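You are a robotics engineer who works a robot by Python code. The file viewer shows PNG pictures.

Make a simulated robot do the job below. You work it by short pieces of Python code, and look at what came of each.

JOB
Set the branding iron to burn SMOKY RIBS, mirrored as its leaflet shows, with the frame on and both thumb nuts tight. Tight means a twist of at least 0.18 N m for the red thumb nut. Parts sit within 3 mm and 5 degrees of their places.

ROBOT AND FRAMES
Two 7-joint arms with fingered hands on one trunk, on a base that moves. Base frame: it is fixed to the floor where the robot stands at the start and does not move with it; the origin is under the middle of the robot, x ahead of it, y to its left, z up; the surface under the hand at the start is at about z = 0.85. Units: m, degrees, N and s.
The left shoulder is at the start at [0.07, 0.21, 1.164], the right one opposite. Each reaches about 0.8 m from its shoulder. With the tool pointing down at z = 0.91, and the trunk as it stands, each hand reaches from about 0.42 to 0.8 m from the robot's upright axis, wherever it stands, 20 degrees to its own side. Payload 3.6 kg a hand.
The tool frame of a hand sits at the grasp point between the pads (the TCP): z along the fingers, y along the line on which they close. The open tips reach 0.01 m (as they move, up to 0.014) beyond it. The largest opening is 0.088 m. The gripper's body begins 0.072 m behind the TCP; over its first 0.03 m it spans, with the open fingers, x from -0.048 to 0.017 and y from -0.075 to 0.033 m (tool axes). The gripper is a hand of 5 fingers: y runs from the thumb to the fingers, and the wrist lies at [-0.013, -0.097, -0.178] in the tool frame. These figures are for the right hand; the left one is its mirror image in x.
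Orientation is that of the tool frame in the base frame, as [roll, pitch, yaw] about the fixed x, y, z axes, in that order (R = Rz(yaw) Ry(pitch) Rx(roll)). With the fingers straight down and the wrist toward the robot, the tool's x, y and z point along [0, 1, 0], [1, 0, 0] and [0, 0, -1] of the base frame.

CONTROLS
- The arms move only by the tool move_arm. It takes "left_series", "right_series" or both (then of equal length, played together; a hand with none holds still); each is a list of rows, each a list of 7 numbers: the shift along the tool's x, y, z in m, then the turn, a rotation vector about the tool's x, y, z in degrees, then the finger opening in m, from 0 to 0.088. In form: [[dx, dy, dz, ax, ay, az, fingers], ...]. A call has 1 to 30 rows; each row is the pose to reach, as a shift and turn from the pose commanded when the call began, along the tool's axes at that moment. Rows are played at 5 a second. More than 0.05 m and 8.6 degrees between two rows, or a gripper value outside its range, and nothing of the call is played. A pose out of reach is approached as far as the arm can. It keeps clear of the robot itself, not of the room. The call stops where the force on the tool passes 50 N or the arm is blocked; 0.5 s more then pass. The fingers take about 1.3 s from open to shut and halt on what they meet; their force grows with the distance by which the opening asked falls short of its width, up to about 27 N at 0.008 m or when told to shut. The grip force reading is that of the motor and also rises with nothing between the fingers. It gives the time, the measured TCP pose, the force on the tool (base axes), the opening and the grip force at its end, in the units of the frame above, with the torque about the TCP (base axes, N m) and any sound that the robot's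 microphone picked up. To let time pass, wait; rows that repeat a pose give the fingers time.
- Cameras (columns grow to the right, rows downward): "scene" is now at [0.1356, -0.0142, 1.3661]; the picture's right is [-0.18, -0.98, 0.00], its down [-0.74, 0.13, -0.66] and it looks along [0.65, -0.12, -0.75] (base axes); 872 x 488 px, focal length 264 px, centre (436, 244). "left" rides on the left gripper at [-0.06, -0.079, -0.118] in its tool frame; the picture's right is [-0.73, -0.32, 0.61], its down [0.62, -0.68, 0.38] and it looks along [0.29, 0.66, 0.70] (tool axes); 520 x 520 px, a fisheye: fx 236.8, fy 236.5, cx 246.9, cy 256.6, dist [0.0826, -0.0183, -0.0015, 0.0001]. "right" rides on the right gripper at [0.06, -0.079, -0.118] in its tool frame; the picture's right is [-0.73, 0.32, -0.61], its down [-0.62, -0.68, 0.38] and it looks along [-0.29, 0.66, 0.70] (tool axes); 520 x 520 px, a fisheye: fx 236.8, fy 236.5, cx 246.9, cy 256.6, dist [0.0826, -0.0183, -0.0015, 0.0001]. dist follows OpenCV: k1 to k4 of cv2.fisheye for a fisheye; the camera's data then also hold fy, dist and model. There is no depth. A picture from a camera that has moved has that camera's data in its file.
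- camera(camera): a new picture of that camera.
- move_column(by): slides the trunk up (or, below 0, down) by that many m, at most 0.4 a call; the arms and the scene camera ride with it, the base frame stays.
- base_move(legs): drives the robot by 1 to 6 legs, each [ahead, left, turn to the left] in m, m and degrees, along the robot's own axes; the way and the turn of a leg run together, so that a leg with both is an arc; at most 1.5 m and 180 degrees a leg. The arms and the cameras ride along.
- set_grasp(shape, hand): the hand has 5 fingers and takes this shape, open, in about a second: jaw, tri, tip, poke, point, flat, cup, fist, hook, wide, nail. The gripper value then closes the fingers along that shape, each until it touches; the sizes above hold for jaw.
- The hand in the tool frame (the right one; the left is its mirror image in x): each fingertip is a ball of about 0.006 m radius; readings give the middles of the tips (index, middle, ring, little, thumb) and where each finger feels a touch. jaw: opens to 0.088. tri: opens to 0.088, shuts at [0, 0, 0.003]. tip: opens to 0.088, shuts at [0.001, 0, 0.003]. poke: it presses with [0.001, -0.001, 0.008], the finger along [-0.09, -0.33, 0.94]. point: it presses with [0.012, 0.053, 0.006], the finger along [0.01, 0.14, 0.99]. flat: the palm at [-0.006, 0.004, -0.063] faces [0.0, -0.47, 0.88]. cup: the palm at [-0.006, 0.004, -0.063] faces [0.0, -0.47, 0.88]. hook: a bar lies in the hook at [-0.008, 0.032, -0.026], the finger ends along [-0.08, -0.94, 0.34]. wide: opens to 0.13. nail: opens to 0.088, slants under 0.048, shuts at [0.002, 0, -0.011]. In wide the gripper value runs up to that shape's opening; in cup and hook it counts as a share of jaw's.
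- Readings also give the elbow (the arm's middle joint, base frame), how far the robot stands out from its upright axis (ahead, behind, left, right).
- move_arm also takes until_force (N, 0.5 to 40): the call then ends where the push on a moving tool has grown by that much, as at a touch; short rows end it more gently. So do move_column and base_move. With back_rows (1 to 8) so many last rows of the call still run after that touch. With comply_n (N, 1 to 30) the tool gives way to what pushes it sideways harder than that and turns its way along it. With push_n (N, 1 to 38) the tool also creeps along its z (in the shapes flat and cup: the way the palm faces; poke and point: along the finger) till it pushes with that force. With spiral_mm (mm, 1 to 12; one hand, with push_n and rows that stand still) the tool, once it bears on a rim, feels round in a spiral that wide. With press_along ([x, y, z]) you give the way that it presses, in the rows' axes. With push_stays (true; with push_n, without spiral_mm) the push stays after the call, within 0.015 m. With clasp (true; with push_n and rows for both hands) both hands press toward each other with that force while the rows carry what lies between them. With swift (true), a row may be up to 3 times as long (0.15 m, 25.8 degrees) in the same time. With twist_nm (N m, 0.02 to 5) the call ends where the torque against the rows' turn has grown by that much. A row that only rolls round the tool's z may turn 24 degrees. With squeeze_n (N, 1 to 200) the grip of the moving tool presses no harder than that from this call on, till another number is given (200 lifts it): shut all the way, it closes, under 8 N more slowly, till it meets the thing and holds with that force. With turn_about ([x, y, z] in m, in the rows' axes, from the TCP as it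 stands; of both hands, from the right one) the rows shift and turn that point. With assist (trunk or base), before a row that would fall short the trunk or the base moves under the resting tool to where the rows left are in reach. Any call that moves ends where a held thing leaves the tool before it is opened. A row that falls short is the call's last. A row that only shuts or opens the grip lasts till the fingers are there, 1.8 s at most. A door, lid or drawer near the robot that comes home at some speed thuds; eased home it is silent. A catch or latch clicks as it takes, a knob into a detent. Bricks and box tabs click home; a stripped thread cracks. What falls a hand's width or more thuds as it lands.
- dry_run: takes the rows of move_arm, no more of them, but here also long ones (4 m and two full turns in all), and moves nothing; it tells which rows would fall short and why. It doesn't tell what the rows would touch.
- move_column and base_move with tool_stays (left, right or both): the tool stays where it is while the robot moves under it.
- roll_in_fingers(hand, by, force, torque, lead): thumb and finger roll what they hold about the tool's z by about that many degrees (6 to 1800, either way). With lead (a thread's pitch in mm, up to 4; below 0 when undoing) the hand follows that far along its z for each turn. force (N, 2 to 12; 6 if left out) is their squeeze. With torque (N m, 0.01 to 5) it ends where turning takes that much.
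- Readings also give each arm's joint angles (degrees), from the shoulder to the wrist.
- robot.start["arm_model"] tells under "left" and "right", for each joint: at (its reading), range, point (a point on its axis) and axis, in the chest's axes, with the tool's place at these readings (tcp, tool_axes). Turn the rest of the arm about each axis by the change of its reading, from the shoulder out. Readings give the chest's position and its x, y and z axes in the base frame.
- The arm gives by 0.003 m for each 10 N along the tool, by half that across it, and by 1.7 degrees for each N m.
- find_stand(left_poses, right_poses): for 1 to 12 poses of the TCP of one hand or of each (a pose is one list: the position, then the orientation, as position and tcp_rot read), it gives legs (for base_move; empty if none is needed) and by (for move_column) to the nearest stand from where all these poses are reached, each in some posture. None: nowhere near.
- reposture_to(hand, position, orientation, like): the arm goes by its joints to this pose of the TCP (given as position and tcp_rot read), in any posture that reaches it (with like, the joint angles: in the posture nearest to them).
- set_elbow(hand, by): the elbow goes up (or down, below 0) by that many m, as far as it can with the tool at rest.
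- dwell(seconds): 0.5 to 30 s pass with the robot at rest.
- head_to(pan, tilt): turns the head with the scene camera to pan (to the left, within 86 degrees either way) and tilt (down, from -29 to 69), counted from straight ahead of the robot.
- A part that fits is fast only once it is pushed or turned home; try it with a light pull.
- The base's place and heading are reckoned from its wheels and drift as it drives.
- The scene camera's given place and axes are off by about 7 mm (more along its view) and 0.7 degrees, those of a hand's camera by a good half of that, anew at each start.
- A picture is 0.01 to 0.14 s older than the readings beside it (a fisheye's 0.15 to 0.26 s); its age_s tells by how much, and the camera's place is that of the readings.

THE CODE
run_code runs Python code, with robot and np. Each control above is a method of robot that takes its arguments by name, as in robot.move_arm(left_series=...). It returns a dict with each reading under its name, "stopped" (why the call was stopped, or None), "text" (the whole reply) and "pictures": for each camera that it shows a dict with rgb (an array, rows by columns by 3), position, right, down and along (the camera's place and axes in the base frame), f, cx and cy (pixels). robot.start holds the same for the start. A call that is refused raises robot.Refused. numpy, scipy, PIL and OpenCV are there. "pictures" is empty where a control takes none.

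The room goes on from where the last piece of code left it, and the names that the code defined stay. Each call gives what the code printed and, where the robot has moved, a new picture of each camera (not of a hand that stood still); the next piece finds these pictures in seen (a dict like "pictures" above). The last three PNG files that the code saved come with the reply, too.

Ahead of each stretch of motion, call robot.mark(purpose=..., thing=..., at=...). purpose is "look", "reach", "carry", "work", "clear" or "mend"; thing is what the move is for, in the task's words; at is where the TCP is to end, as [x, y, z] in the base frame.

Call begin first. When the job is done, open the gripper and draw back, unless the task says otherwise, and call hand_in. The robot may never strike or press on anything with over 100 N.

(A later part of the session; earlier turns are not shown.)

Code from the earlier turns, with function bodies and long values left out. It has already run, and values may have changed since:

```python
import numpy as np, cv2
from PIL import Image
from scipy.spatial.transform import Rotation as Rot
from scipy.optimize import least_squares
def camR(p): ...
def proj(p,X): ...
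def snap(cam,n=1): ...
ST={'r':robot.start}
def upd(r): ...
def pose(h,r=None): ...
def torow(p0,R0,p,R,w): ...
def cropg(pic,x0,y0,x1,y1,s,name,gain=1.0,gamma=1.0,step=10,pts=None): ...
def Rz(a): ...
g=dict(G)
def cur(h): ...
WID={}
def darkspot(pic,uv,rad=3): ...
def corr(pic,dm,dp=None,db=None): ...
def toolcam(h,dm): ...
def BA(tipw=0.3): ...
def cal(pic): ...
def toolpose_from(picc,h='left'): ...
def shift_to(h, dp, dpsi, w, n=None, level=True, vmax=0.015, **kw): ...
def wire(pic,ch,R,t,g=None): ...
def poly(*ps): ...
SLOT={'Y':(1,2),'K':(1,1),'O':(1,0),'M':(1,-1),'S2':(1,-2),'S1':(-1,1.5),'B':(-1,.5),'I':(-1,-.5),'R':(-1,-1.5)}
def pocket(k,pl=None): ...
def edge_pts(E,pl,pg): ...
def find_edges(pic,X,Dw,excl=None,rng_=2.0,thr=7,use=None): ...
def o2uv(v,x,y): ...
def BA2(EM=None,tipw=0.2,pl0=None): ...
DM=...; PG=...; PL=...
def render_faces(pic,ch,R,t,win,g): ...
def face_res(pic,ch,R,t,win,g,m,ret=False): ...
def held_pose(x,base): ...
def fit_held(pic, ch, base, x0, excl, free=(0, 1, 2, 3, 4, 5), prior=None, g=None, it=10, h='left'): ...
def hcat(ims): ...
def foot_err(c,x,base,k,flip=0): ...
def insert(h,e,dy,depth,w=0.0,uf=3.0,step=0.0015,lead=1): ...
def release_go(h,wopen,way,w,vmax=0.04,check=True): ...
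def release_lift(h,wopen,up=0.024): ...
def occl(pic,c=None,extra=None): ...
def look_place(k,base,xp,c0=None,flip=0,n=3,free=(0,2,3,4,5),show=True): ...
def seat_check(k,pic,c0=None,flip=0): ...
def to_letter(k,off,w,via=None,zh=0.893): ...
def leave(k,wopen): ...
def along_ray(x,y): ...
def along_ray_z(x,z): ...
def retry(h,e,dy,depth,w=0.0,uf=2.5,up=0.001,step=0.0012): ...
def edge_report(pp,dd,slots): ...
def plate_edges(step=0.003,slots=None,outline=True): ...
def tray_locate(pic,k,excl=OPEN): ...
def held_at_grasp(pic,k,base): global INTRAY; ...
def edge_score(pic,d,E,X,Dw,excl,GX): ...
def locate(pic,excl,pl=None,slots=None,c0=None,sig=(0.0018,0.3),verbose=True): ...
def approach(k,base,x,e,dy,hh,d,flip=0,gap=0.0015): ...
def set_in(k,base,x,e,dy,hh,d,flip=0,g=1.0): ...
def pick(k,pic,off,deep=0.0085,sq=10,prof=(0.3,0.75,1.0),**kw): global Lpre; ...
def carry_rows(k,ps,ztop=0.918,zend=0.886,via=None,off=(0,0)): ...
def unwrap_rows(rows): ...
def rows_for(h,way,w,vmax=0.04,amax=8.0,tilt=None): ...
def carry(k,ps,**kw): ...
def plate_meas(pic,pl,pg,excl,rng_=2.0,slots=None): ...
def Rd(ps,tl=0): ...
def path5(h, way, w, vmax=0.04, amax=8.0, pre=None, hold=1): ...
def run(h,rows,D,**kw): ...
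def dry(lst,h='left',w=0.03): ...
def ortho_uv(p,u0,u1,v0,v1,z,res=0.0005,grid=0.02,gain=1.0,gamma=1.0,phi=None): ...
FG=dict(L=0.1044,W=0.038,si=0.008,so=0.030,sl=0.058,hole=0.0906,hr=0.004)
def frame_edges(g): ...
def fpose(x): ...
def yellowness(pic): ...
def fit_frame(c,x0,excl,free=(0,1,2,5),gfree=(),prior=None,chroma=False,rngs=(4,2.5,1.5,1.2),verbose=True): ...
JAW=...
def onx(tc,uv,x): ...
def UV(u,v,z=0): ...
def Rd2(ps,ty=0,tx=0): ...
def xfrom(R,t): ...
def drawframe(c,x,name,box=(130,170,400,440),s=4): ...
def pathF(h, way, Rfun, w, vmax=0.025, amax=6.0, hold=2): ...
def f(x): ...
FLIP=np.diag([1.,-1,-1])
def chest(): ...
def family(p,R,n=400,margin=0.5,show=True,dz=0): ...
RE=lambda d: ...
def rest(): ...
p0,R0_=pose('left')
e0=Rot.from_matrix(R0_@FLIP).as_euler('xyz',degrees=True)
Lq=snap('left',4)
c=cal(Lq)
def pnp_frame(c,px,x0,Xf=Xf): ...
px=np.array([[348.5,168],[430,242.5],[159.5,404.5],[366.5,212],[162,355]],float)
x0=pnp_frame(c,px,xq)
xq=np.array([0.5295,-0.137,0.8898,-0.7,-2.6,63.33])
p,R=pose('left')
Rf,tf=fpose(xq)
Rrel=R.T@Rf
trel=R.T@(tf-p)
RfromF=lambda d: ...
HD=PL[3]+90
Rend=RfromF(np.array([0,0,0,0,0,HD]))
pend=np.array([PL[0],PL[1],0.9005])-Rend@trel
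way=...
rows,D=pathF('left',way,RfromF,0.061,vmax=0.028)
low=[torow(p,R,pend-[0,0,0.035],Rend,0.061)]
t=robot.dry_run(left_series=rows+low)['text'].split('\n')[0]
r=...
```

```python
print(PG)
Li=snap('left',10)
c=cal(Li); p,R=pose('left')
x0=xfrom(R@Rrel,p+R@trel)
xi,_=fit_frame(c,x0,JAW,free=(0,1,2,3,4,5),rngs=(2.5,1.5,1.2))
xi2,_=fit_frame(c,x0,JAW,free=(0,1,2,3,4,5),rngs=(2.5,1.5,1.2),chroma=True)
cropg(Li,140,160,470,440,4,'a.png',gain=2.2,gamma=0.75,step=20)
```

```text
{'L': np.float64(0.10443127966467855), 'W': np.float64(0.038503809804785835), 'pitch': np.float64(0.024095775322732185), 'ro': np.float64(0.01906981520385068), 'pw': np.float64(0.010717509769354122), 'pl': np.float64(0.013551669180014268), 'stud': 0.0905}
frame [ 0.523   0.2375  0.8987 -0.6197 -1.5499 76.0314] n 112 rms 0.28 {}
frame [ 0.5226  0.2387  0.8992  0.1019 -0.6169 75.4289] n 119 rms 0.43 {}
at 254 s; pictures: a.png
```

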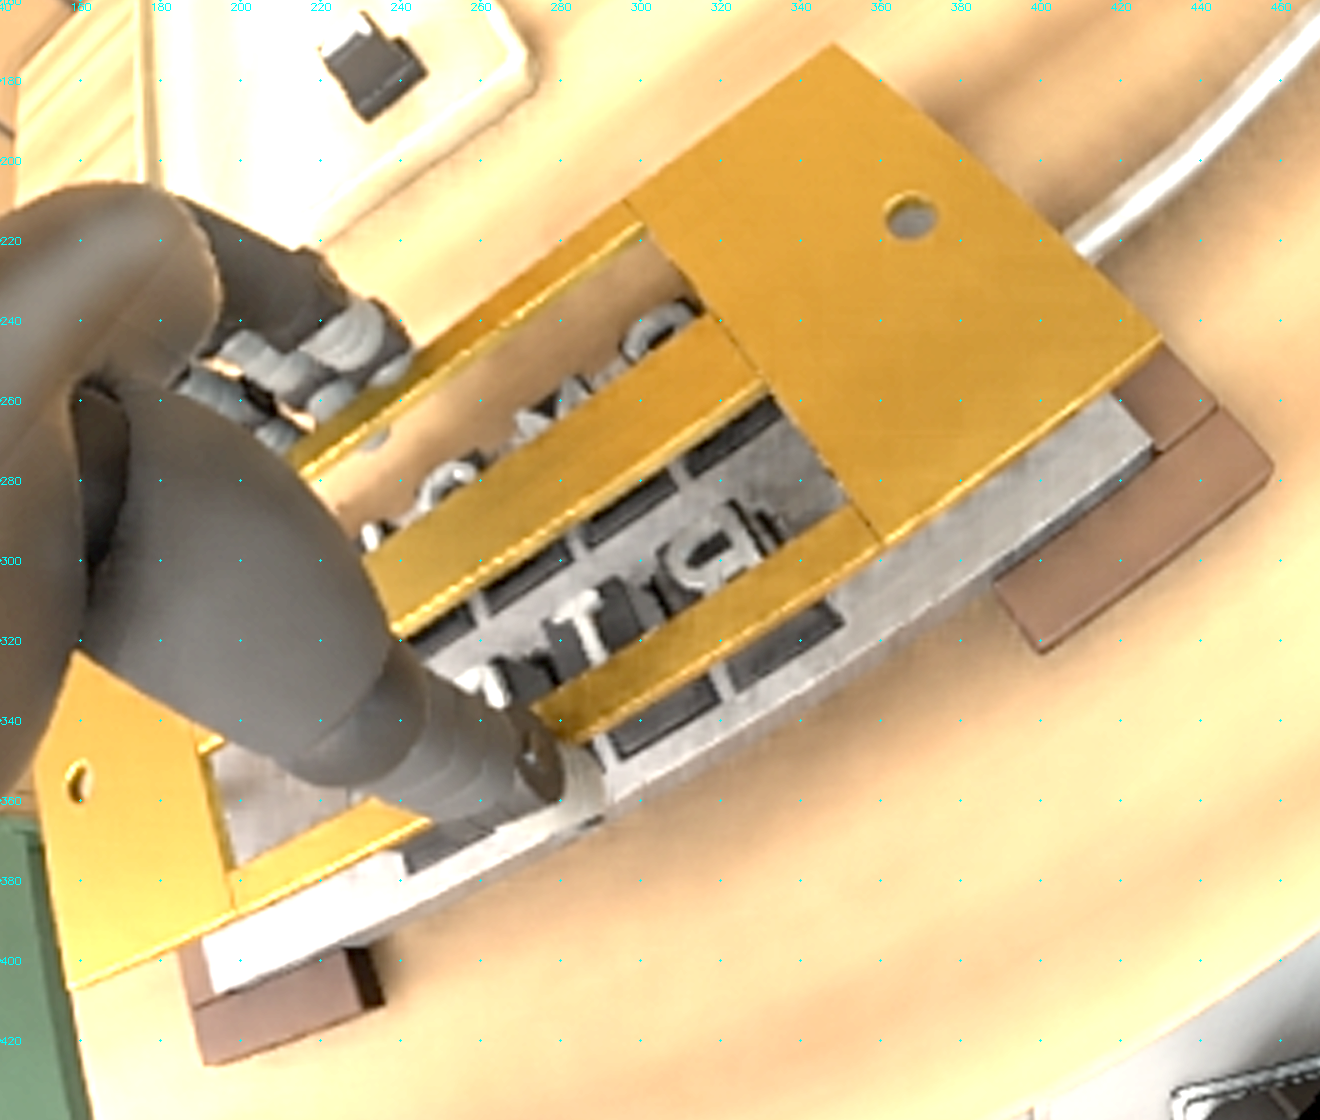

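```python
def frame_mask(c,x,th=0.004):
    Rf,tf=fpose(x); m=np.zeros((520,520),np.uint8); g=FG
    boxes=[(-g['L'],-g['sl'],-g['W'],g['W']),(g['sl'],g['L'],-g['W'],g['W']),(-g['sl'],g['sl'],-g['W'],-g['so']),(-g['sl'],g['sl'],g['so'],g['W']),(-g['sl'],g['sl'],-g['si'],g['si'])]
    for x0,x1,y0,y1 in boxes:
        xs=np.linspace(x0,x1,9); ys=np.linspace(y0,y1,2 if y1-y0<0.02 else 6)
        for a,b in zip(xs[:-1],xs[1:]):
            for e,f in zip(ys[:-1],ys[1:]):
                P_=np.array([[i,j,k] for i in (a,b) for j in (e,f) for k in (0,-th)]); cv2.fillConvexPoly(m,cv2.convexHull(np.round(proj(c,P_@Rf.T+tf)).astype(np.int32)),1)
    return m
JAW3=JAW.copy().astype(np.uint8); cv2.circle(JAW3,(281,355),14,1,-1); JAW3[222:275,185:245]=1
def overlay(c,xf,name,box=(140,160,470,440),s=4,gain=2.0):
    im=cropg(c,*box,s,None,gain=gain,gamma=0.75,step=1000)
    def dots(X,col):
        for u,v in proj(c,X): cv2.circle(im,(int(round((u-box[0])*s)),int(round((v-box[1])*s))),1,col,-1)
    dots(edge_pts(plate_edges(),PL,PG),(0,255,0))
    if xf is not None: Rf,tf=fpose(xf); dots(frame_edges(FG)[0]@Rf.T+tf,(255,0,255))
    Image.fromarray(im).save(name)
def align(pic,x0,c0=None,name='a.png'):
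    c=cal(pic); xa,_=fit_frame(c,x0,JAW3>0,free=(0,1,2,3,4,5),rngs=(3,2,1.5,1.2),verbose=False)
    ex=occl(pic,c,frame_mask(c,xa)|JAW3)
    cr,d=locate(pic,ex,c0=c0); ex=occl(pic,cr,frame_mask(c,xa)|JAW3); cr,d=locate(pic,ex,c0=d)
    Rf,tf=fpose(xa); Rc0=camR(c); Rc1=camR(cr); xb=xfrom(Rc1@Rc0.T@Rf,cr['position']+Rc1@Rc0.T@(tf-c['position']))
    xb,_=fit_frame(cr,xb,JAW3>0,free=(0,1,2,3,4,5),rngs=(1.5,1.2))
    Rf,tf=fpose(xb); Q=Rz(PL[3])
    for nm,s_ in (('right hole',-1),('centre',0),('left hole',1)):
        print(nm,'du,dv,dz mm',((Q.T@(tf+Rf@np.array([s_*FG['hole'],0,0])-PL[:3])-[0,s_*FG['hole'],0])*1000).round(1))
    overlay(cr,xb,name); return cr,d,xa,xb
cr,dI,xa,xb=align(Li,xi)
```

```text
Traceback (most recent call last):
  File "code121", line 28, in <module>
    cr,dI,xa,xb=align(Li,xi)
                ~~~~~^^^^^^^
  File "code121", line 20, in align
    ex=occl(pic,c,frame_mask(c,xa)|JAW3)
  File "code37", line 6, in occl
    f,b,s=letter_parts(k,G); uv=proj(c,np.r_[f,b,np.vstack(s)]@Rz(PL[3]).T+pocket(k)+[0,0,0.0205]); cv2.fillConvexPoly(m,cv2.convexHull(np.round(uv).astype(np.int32)),1)
          ~~~~~~~~~~~~^^^^^
  File "code18", line 17, in letter_parts
    foot=box(g['fl'],g['fw'],-g['H'],-g['H']+g['fh']); body=box(g['bl'],g['bw'],-g['H']+g['fh'],-g['gh']); st=[]
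             ~^^^^^^
IndexError: only integers, slices (`:`), ellipsis (`...`), numpy.newaxis (`None`) and integer or boolean arrays are valid indices
at 254 s; pictures: none, as the robot has not moved
```

```python
G=dict(g); LETG=dict(g)
cr,dI,xa,xb=align(Li,xi)
```

```text
locate n 9 rms px 0.13 score [5.31, 5.31] d [-0.4 -1.5 -0.5] [-0.02  0.01 -0.08]
locate n 8 rms px 0.12 score [5.14, 5.14, 5.14] d [-0.4 -1.5 -0.5] [-0.02  0.01 -0.03]
frame [ 0.5226  0.2358  0.898  -0.73   -1.6328 76.0579] n 113 rms 0.24 {}
right hole du,dv,dz mm [ 1.7 -0.4 34.2]
centre du,dv,dz mm [ 1.1 -0.4 36.8]
left hole du,dv,dz mm [ 0.5 -0.5 39.3]
at 254 s; pictures: a.png
```

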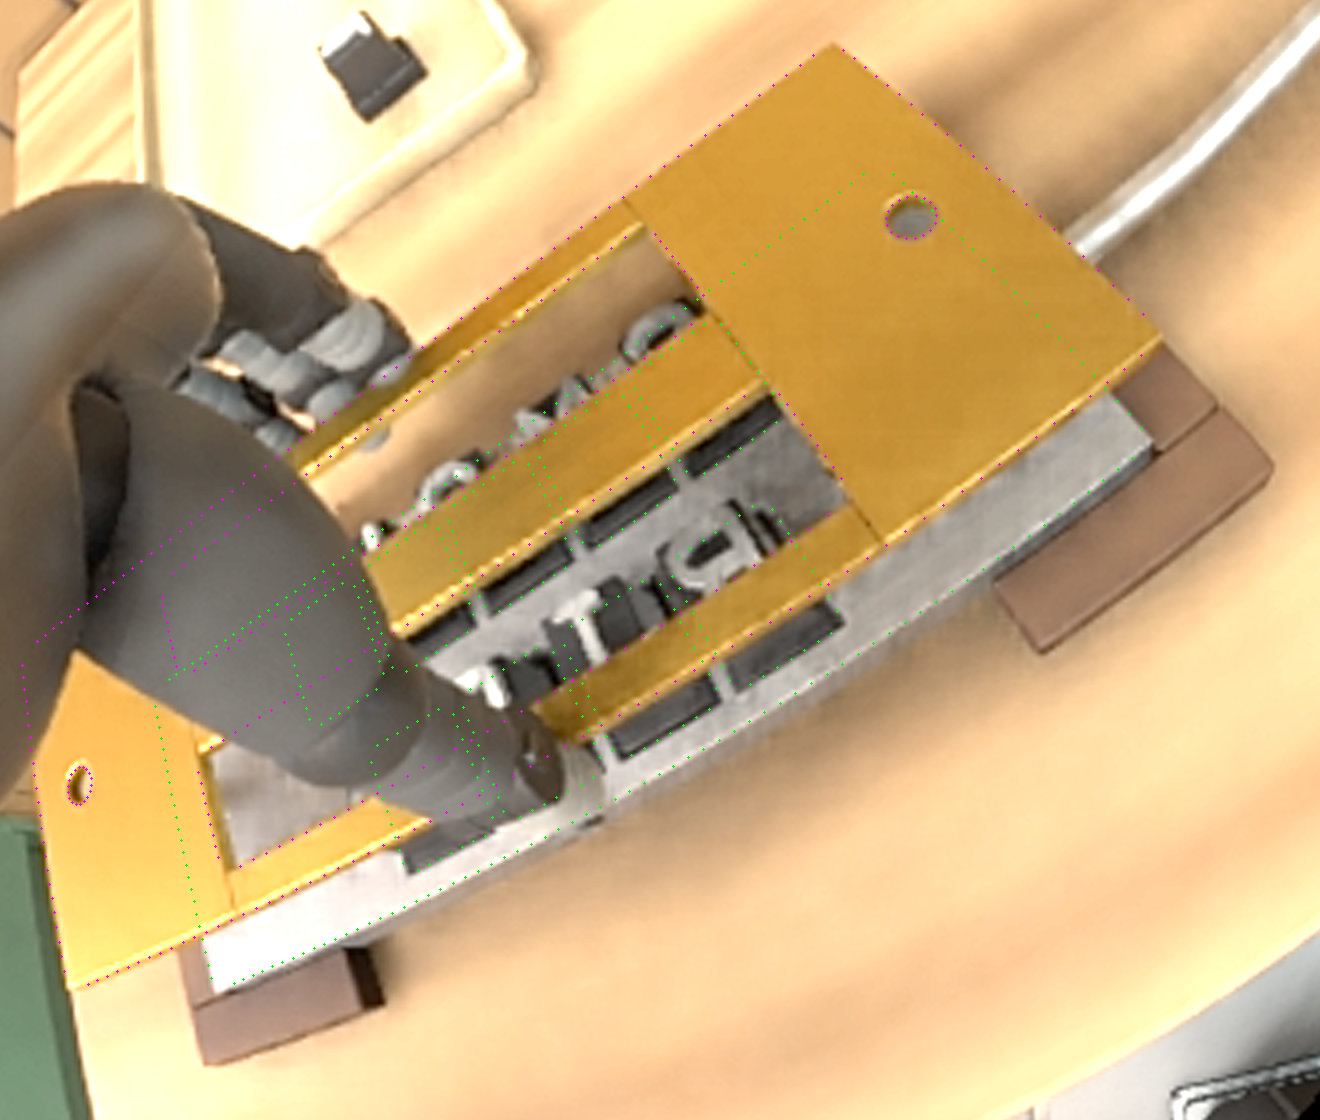

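```python
def near_edges():
    P_=[];D_=[]
    for v in np.arange(-0.1,0.1001,0.002): P_.append((-PG['W']+0.0005,v,0)); D_.append((0,1,0))
    for s in (-1,1):
        for u in np.arange(-0.036,0.036,0.0015): P_.append((u,s*PG['L'],0)); D_.append((1,0,0))
    for k,(a,b) in SLOT.items():
        u0=a*PG['ro']; v0=b*PG['pitch']
        for dv in np.arange(-0.008,0.0081,0.002): P_.append((u0-PG['pl']+0.0001,v0+dv,0)); D_.append((0,1,0))
        for s in (-1,1):
            for du in (-0.0118,-0.0108): P_.append((u0+du,v0+s*(PG['pw']-0.0002),0)); D_.append((1,0,0))
    Q=Rz(PL[3]); return np.array(P_)@Q.T+PL[:3],np.array(D_)@Q.T
def locate2(pic,ex,d0=np.zeros(6)):
    X,Dw=near_edges(); d=np.array(d0,float)
    for rng_ in (2.5,1.5,1.2):
        c=corr(pic,DM,d); q=dict(c); q['rgb']=255*(c['rgb']/255.)**0.75
        ok,uv,n=find_edges(q,X,Dw,ex,rng_,thr=4.5)
        f=lambda a: np.r_[np.sum((proj(corr(pic,DM,a),X[ok])-uv[ok])*n[ok],1)/0.4,a[:3]/0.0018,a[3:5]/np.radians(0.12),a[5]/np.radians(0.3)]
        s=least_squares(f,d,loss='soft_l1',x_scale=0.001); d=s.x
    cov=np.linalg.inv(s.jac.T@s.jac)
    print('locate2 n',ok.sum(),'rms',round(0.4*np.sqrt(np.mean(s.fun[:-6]**2)),2),'d',(d[:3]*1000).round(1),np.degrees(d[3:]).round(2),'sd',(np.sqrt(np.diag(cov))[:3]*1000).round(2))
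    return corr(pic,DM,d),d
def align(pic,x0,d0=np.zeros(6),name='a.png',box=(140,160,470,440)):
    c=cal(pic); xa,_=fit_frame(c,x0,JAW3>0,free=(0,1,2,3,4,5),rngs=(3,2,1.5,1.2),verbose=False)
    ex=cv2.dilate(frame_mask(c,xa)|JAW3,np.ones((3,3)))>0
    cr,d=locate2(pic,ex,d0)
    Rf,tf=fpose(xa); Rc0=camR(c); Rc1=camR(cr); xb=xfrom(Rc1@Rc0.T@Rf,cr['position']+Rc1@Rc0.T@(tf-c['position']))
    xb,_=fit_frame(cr,xb,JAW3>0,free=(0,1,2,3,4,5),rngs=(1.5,1.2))
    Rf,tf=fpose(xb); Q=Rz(PL[3])
    for nm,s_ in (('right hole',-1),('centre',0),('left hole',1)):
        print(nm,'du,dv,dz mm',((Q.T@(tf+Rf@np.array([s_*FG['hole'],0,0])-PL[:3])-[0,s_*FG['hole'],0])*1000).round(1))
    overlay(cr,xb,name,box); return cr,d,xa,xb
cr,dI,xa,xb=align(Li,xi,dI)
```

```text
locate2 n 160 rms 0.13 d [ 0.1 -1.5 -0.6] [ 0.02  0.08 -0.15] sd [0.36 0.3  0.26]
frame [ 0.523   0.2356  0.8979 -0.6499 -1.6602 75.936 ] n 113 rms 0.24 {}
right hole du,dv,dz mm [ 2.  -0.4 34. ]
centre du,dv,dz mm [ 1.6 -0.5 36.6]
left hole du,dv,dz mm [ 1.2 -0.5 39.3]
at 254 s; pictures: a.png
```

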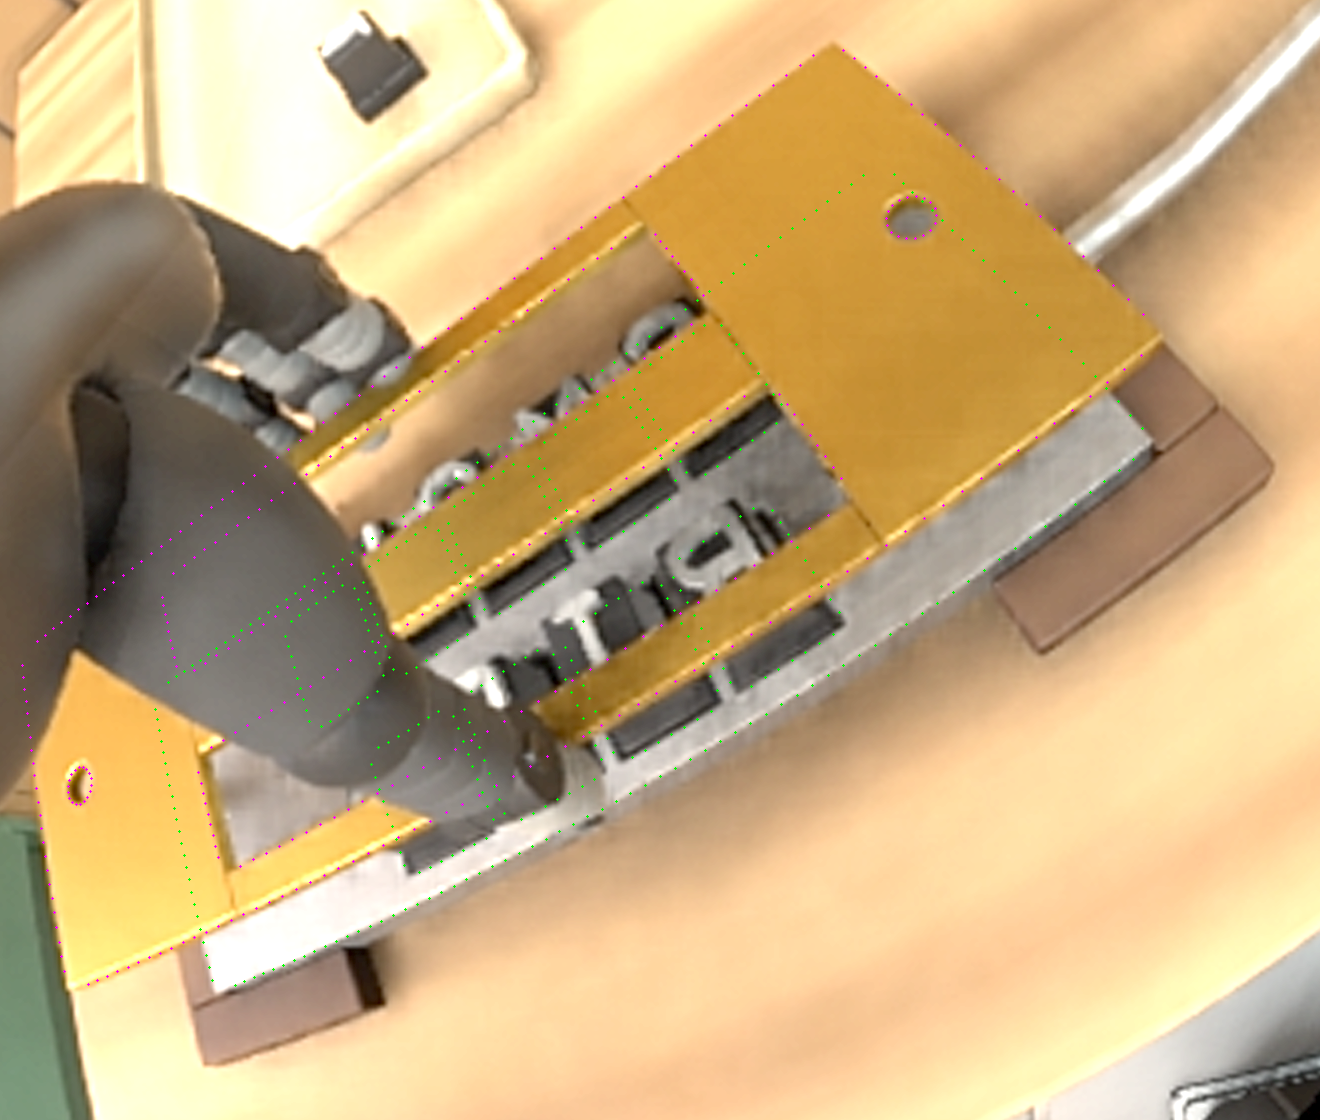

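```python
def frows(xb,dz_list,k_list,w=0.061,rot=1.0,off=(0,0)):
    # rows that bring the frame (pose xb, registered to the plate) over the plate and down by dz
    p0,R0=pose('left'); Rf,tf=fpose(xb); dR=Rot.from_matrix(Rz(HD)@Rf.T).as_rotvec()*rot
    e=np.r_[PL[:2]-tf[:2],0]+UV(*off); rows=[]
    for dz,k in zip(dz_list,k_list):
        Rk=Rot.from_rotvec(dR*k).as_matrix(); lever=R0@trel
        rows.append(torow(p0,R0,p0+e*k-[0,0,dz]+lever-Rk@lever,Rk@R0,w))
    return rows
robot.mark(purpose='carry',thing='frame',at=[0.5215,0.2325,0.865])
rows=frows(xb,(0.001,0.003,0.0055,0.0075,0.0085,0.0085,0.0085),(0.3,0.7,1,1,1,1,1),off=(0.0002,0))
r=upd(robot.move_arm(left_series=rows,until_force=3)); print(r['stopped']); print(r['text'][:600])
p1,R1=pose('left')
def carry_x(xa,pic0,pic1):
    c0,c1=cal(pic0),cal(pic1); T=camR(c1)@camR(c0).T; Rf,tf=fpose(xa); return xfrom(T@Rf,c1['position']+T@(tf-c0['position']))
Li2=snap('left',10); cr,dI,xa,xb=align(Li2,carry_x(xa,Li,Li2),dI)
```

```text
None
time_s: 255.9
left_position: [0.5194, 0.234, 0.8866]
left_tcp_rot: [-178.7, 4.6, 76.5]
left_ft_force: [0.1, 0.6, -3.8]
left_mean force: [-0.33, 0.21, -3.36]
left_moment: [0.0, 0.03, -0.01]
left_width: 0.0747
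left_finger_force: 26.3
left_shape: jaw
left_fingertips: [[-0.0047, 0.0424, 0.0037], [0.0089, 0.042, 0.0042], [0.0235, 0.0437, 0.0011], [0.036, 0.0401, -0.012], [0.0, -0.0397, 0.004]]
left_touch: [[-0.0054, 0.0387, -0.0014], [0.0086, 0.04, -0.0008], [0.0225, 0.0393, -0.0016], -, [0.0, -0.0372, -0.0016]]
left_joint angles: [-55.0, 37.6, -11.7, 129.3, -25.9, -48.1, 77.6]
left_elbow: [0.336, 
locate2 n 98 rms 0.09 d [-0.6 -1.1 -1. ] [-0.01  0.01 -0.24] sd [0.32 0.47 0.36]
frame [ 0.5208  0.235   0.8894 -0.1662  0.0772 75.8432] n 113 rms 0.26 {}
right hole du,dv,dz mm [-0.2 -1.6 28.2]
centre du,dv,dz mm [-0.4 -1.6 28.1]
left hole du,dv,dz mm [-0.7 -1.6 28. ]
at 256 s; pictures: scene, left, a.png
```

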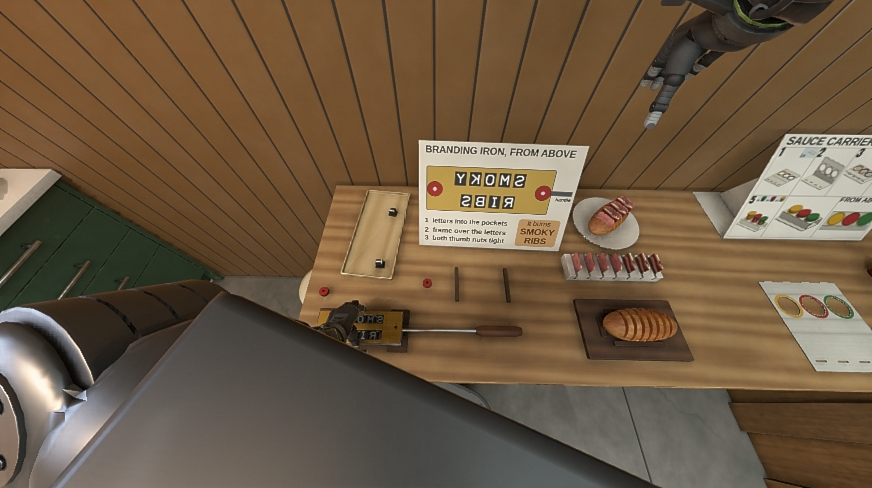

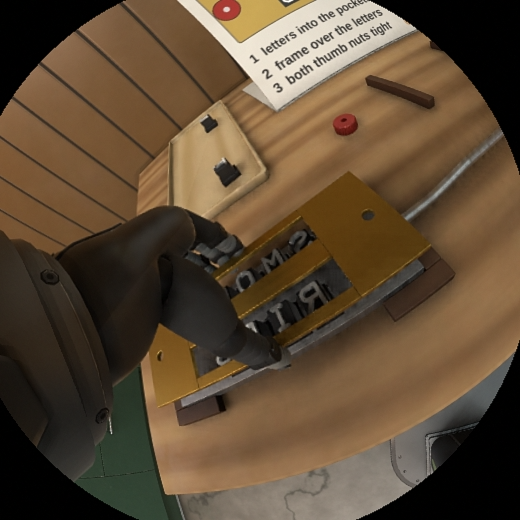

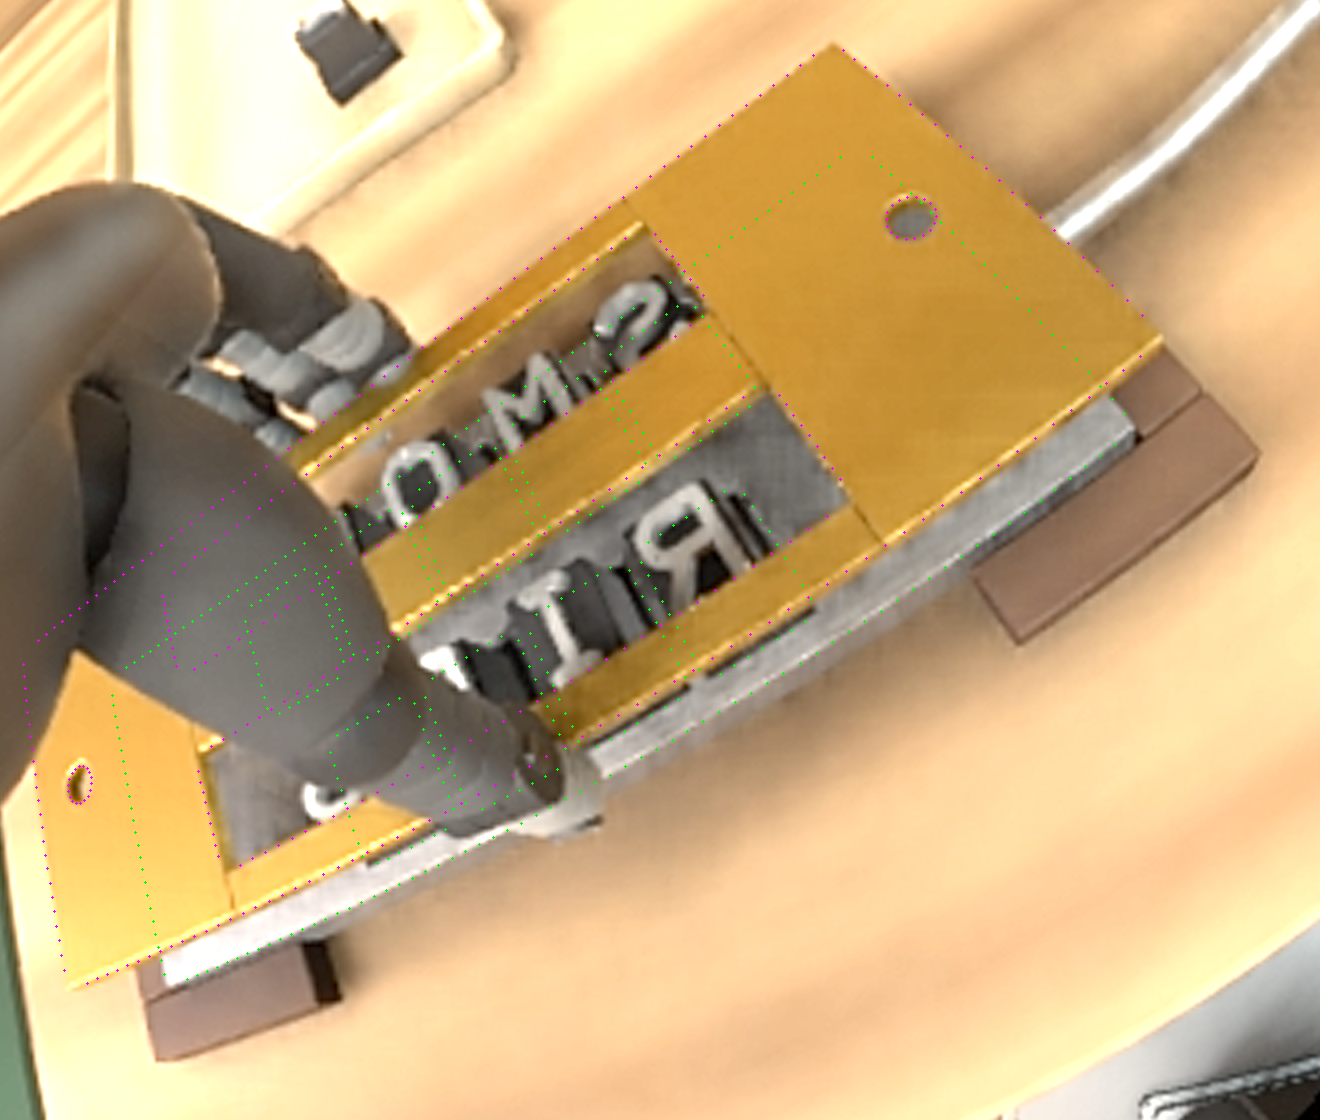

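```python
dzs=(0.0005,0.0015,0.003,0.0045,0.006,0.0075,0.009,0.0098,0.0098)
rows=frows(xb,dzs,(0.5,1,1,1,1,1,1,1,1))
r=upd(robot.move_arm(left_series=rows,until_force=3)); print(r['stopped']); print(r['text'][:600])
Li3=snap('left',10); cr,dI,xa,xb=align(Li3,carry_x(xa,Li2,Li3),dI)
```

```text
None
time_s: 258.0
left_position: [0.5214, 0.2355, 0.878]
left_tcp_rot: [-178.2, 4.7, 76.4]
left_ft_force: [0.0, 0.0, -3.8]
left_moment: [0.02, 0.04, 0.0]
left_width: 0.0746
left_finger_force: 26.6
left_shape: jaw
left_fingertips: [[-0.0047, 0.0424, 0.0037], [0.0089, 0.042, 0.0042], [0.0233, 0.041, 0.0003], [0.036, 0.0401, -0.012], [-0.0003, -0.0407, 0.0039]]
left_touch: [[-0.0052, 0.0387, -0.0019], [0.0095, 0.0396, -0.0012], [0.0232, 0.0385, -0.0022], -, [-0.0005, -0.0371, -0.0012]]
left_joint angles: [-53.7, 38.4, -12.9, 127.3, -25.8, -47.6, 78.9]
left_elbow: [0.3453, 0.5188, 1.205]
right_positio
locate2 n 75 rms 0.11 d [-1.  -1.1  0.3] [-0.01  0.01 -0.17] sd [0.43 0.82 1.72]
frame [ 0.5212  0.2365  0.8805  0.3243 -0.034  76.209 ] n 119 rms 0.15 {}
right hole du,dv,dz mm [ 0.5 -0.1 19.2]
centre du,dv,dz mm [-0.3 -0.1 19.3]
left hole du,dv,dz mm [-1.2 -0.1 19.3]
at 258 s; pictures: scene, left, a.png
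```

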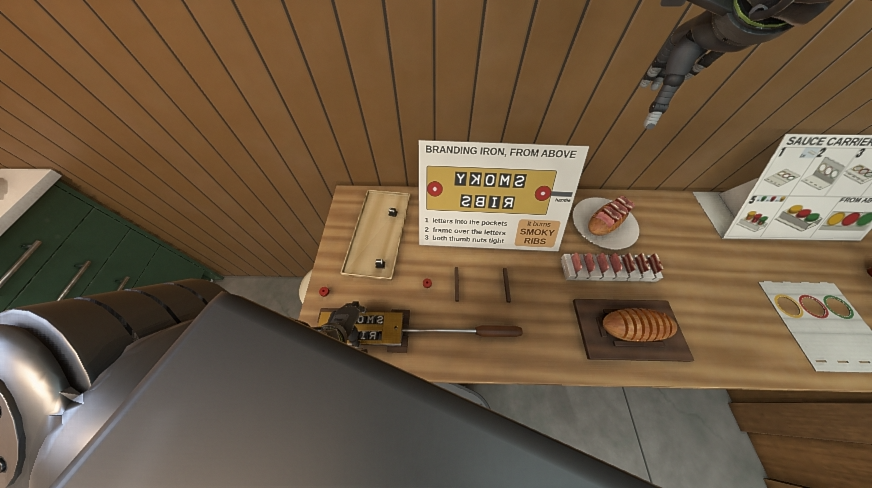

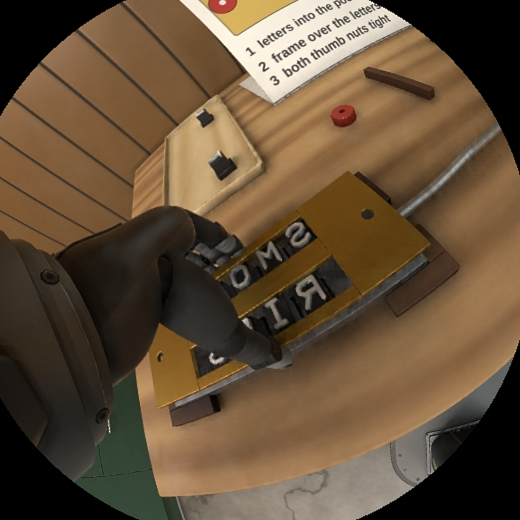

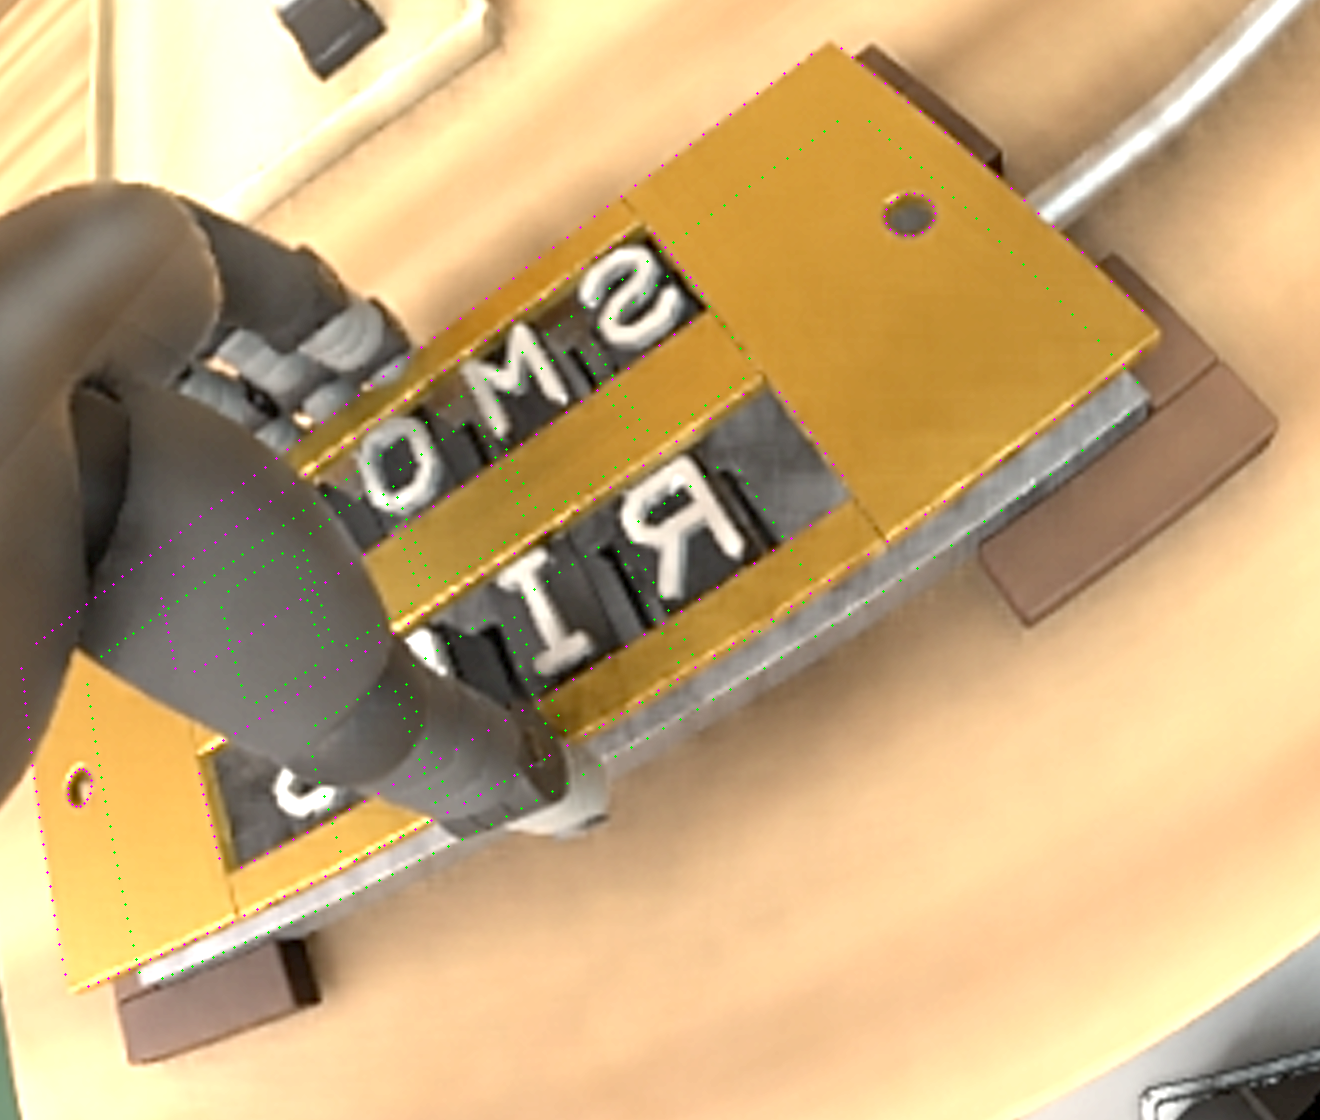

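```python
dzs=[0.0004,0.001]+list(np.arange(0.0022,0.0165,0.0013))
rows=frows(xb,dzs,[0.6]+[1]*(len(dzs)-1),rot=1.1)
z0=pose('left')[0][2]
r=upd(robot.move_arm(left_series=rows,until_force=4)); print(r['stopped'],'sank',z0-r['left_position'][2]); print(r['text'][:600])
Li4=snap('left',10); cr,dI,xa,xb=align(Li4,carry_x(xa,Li3,Li4),dI)
```

```text
stopped in row 9 (left hand): the force on the tool changed by as much as was asked; the commanded pose now lies on the row's line, as far along as the tool got sank 0.005499999999999949
time_s: 260.3
left_position: [0.5225, 0.2357, 0.8725]
left_tcp_rot: [-178.8, 4.5, 76.1]
left_ft_force: [0.4, 0.0, -0.9]
left_moment: [0.0, -0.11, 0.04]
left_width: 0.0742
left_finger_force: 27.2
left_shape: jaw
left_fingertips: [[-0.0047, 0.0424, 0.0037], [0.0091, 0.0399, 0.0033], [0.0232, 0.043, -0.0001], [0.036, 0.0401, -0.012], [0.0012, -0.0396, 0.0034]]
left_touch: [[-0.0051, 0.0394, -0.0007], [0.0095, 0.0383, 0.0009], [0.0236, 0.0398, -0.0016], [0.0363, 0.0406, -0.008], [0.0007, -0.0373, -0.001]]
left_joint angles: [-53.1, 37.6, -13.2, 125.8, -27.0, -46.3, 78.9]
left_elbow: [0.3421, 0.516
locate2 n 70 rms 0.1 d [-0.2 -0.6 -0.8] [-0.    0.   -0.28] sd [0.76 1.38 1.33]
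frame [ 0.5222  0.2379  0.8738  0.0743 -0.5589 74.9826] n 115 rms 0.33 {}
right hole du,dv,dz mm [-0.8  1.5 11.7]
centre du,dv,dz mm [ 0.3  1.5 12.6]
left hole du,dv,dz mm [ 1.3  1.5 13.5]
at 260 s; pictures: scene, left, a.png
```

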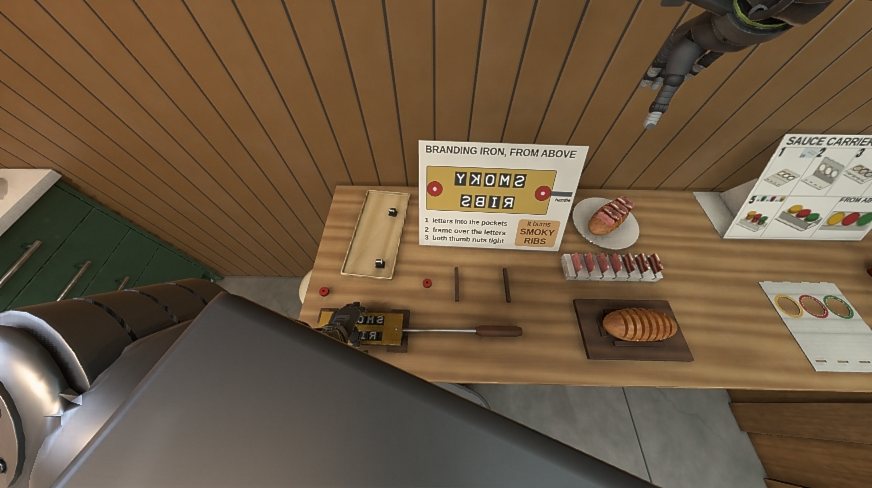

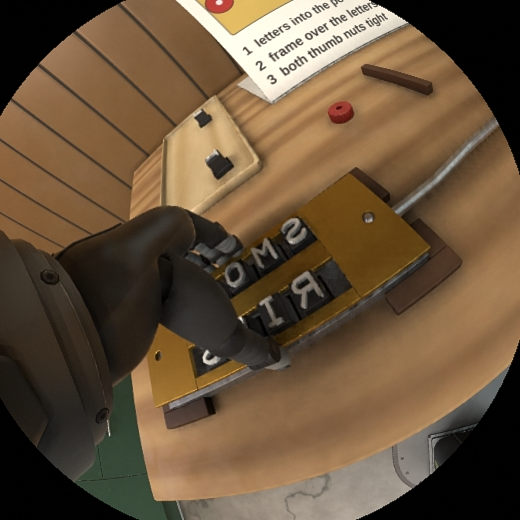

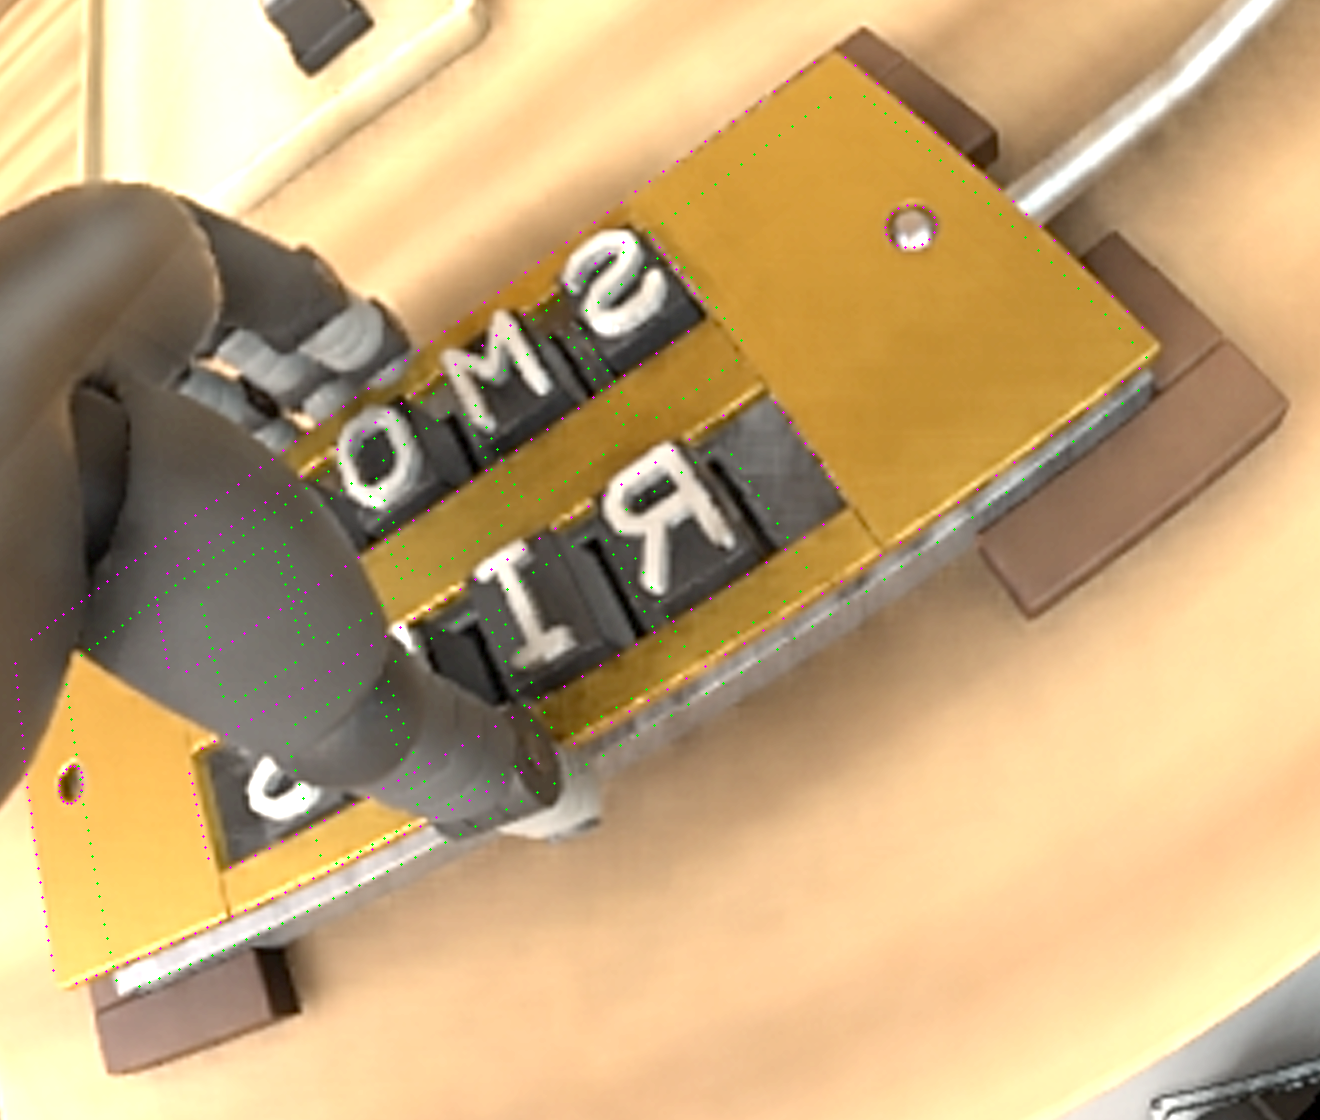

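```python
Rf,tf=fpose(xb); Q=Rz(PL[3])
ims=[]
for s_,box_ in ((-1,(348,198,388,238)),(1,(140,335,180,375))):
    h_=tf+Rf@np.array([s_*FG['hole'],0,0]); st=PL[:3]+Q@np.array([0,s_*0.0905,0])
    pts=proj(cr,np.array([h_,h_-[0,0,0.004],st+[0,0,0.010],st+[0,0,0.012],h_+UV(0.003,0),h_+UV(0,0.003)])); print(pts.round(1))
    ims.append(cropg(Li4,*box_,14,None,gain=2.2,gamma=0.7,step=10))
Image.fromarray(np.hstack(ims)).save('a.png')
print(ST['r']['left_moment'],ST['r']['left_ft_force'])
```

```text
[[367.6 216.4]
 [368.5 220. ]
 [369.2 215.5]
 [368.7 213.6]
 [364.5 213.4]
 [363.7 219.3]]
[[157.6 356.1]
 [161.5 356.8]
 [162.3 357.6]
 [160.4 357.2]
 [157.1 352.7]
 [155.4 357.5]]
[0.0, -0.11, 0.04] [0.4, 0.0, -0.9]
at 260 s; pictures: a.png
```

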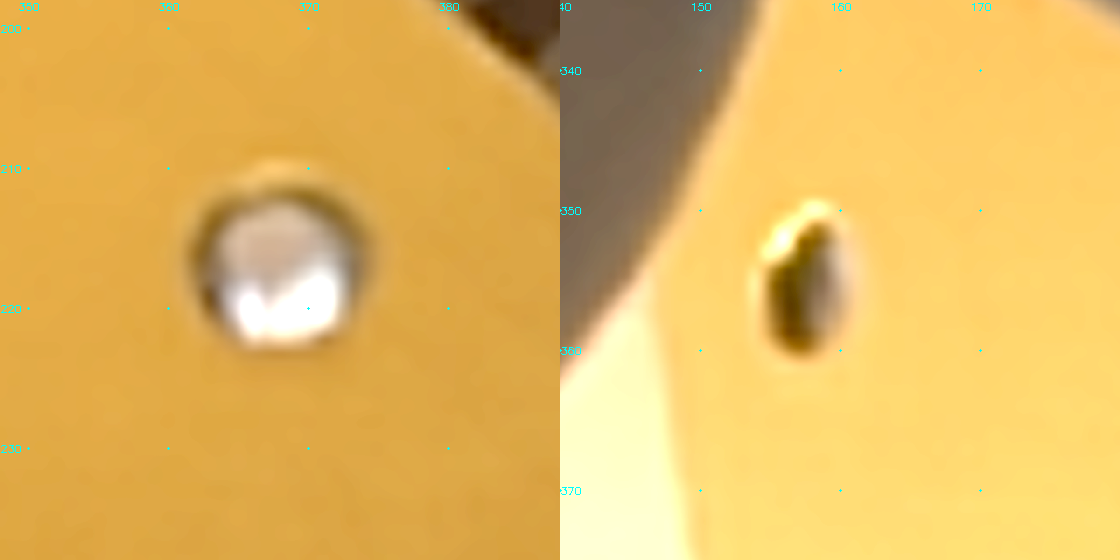

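```python
p0,R0_=pose('left')
rows=[torow(p0,R0_,p0+np.array([0,0,-dz]),Rz(0.5*k)@R0_,w) for dz,k,w in ((0,0.5,0.065),(0,1,0.069),(0.0003,1,0.073),(0.0008,1,0.077),(0.0015,1,0.081),(0.0015,1,0.086),(0.0015,1,0.086))]
r=upd(robot.move_arm(left_series=rows)); WID['left']=0.086; print(r['stopped']); print(r['text'][:600]); print([l for l in r['text'].split('\n') if 'sound' in l or 'heard' in l])
Li5=snap('left',10)
c=corr(Li5,DM,dI); x0=np.array([PL[0],PL[1],PL[2]+0.005,0,0,HD])
JAW4=JAW3.copy(); cv2.circle(JAW4,(285,372),16,1,-1); JAW4[220:270,200:250]=1
xz,_=fit_frame(c,x0,JAW4>0,free=(0,1,2,3,4,5),rngs=(6,4,2.5,1.5,1.2))
print('du,dv,dz',(Rz(PL[3]).T@(xz[:3]-PL[:3])*1000).round(1))
overlay(c,xz,'a.png')
```

```text
None
time_s: 262.8
left_position: [0.5212, 0.234, 0.8715]
left_tcp_rot: [-178.6, 4.6, 75.9]
left_ft_force: [-0.5, -0.4, 0.9]
left_mean force: [-0.41, 0.1, 0.05]
left_moment: [0.02, -0.02, -0.04]
left_width: 0.0845
left_finger_force: 0.1
left_shape: jaw
left_fingertips: [[-0.0056, 0.0478, 0.0031], [0.0096, 0.0495, 0.0033], [0.0236, 0.0484, 0.001], [0.0363, 0.0472, -0.0159], [-0.0004, -0.0488, 0.0022]]
left_joint angles: [-53.0, 37.5, -13.4, 125.4, -26.9, -46.0, 78.9]
left_elbow: [0.3408, 0.5195, 1.2002]
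right_position: [0.5972, -0.2758, 1.3414]
right_tcp_rot: [-179.9, -0.1, 54.6]
right_ft_force: [0.
[]
frame [ 0.521   0.2354  0.8664 -0.3487 -0.2729 75.9855] n 117 rms 0.25 {}
du,dv,dz [-0.3 -1.2  5.1]
at 263 s; pictures: scene, left, a.png
```

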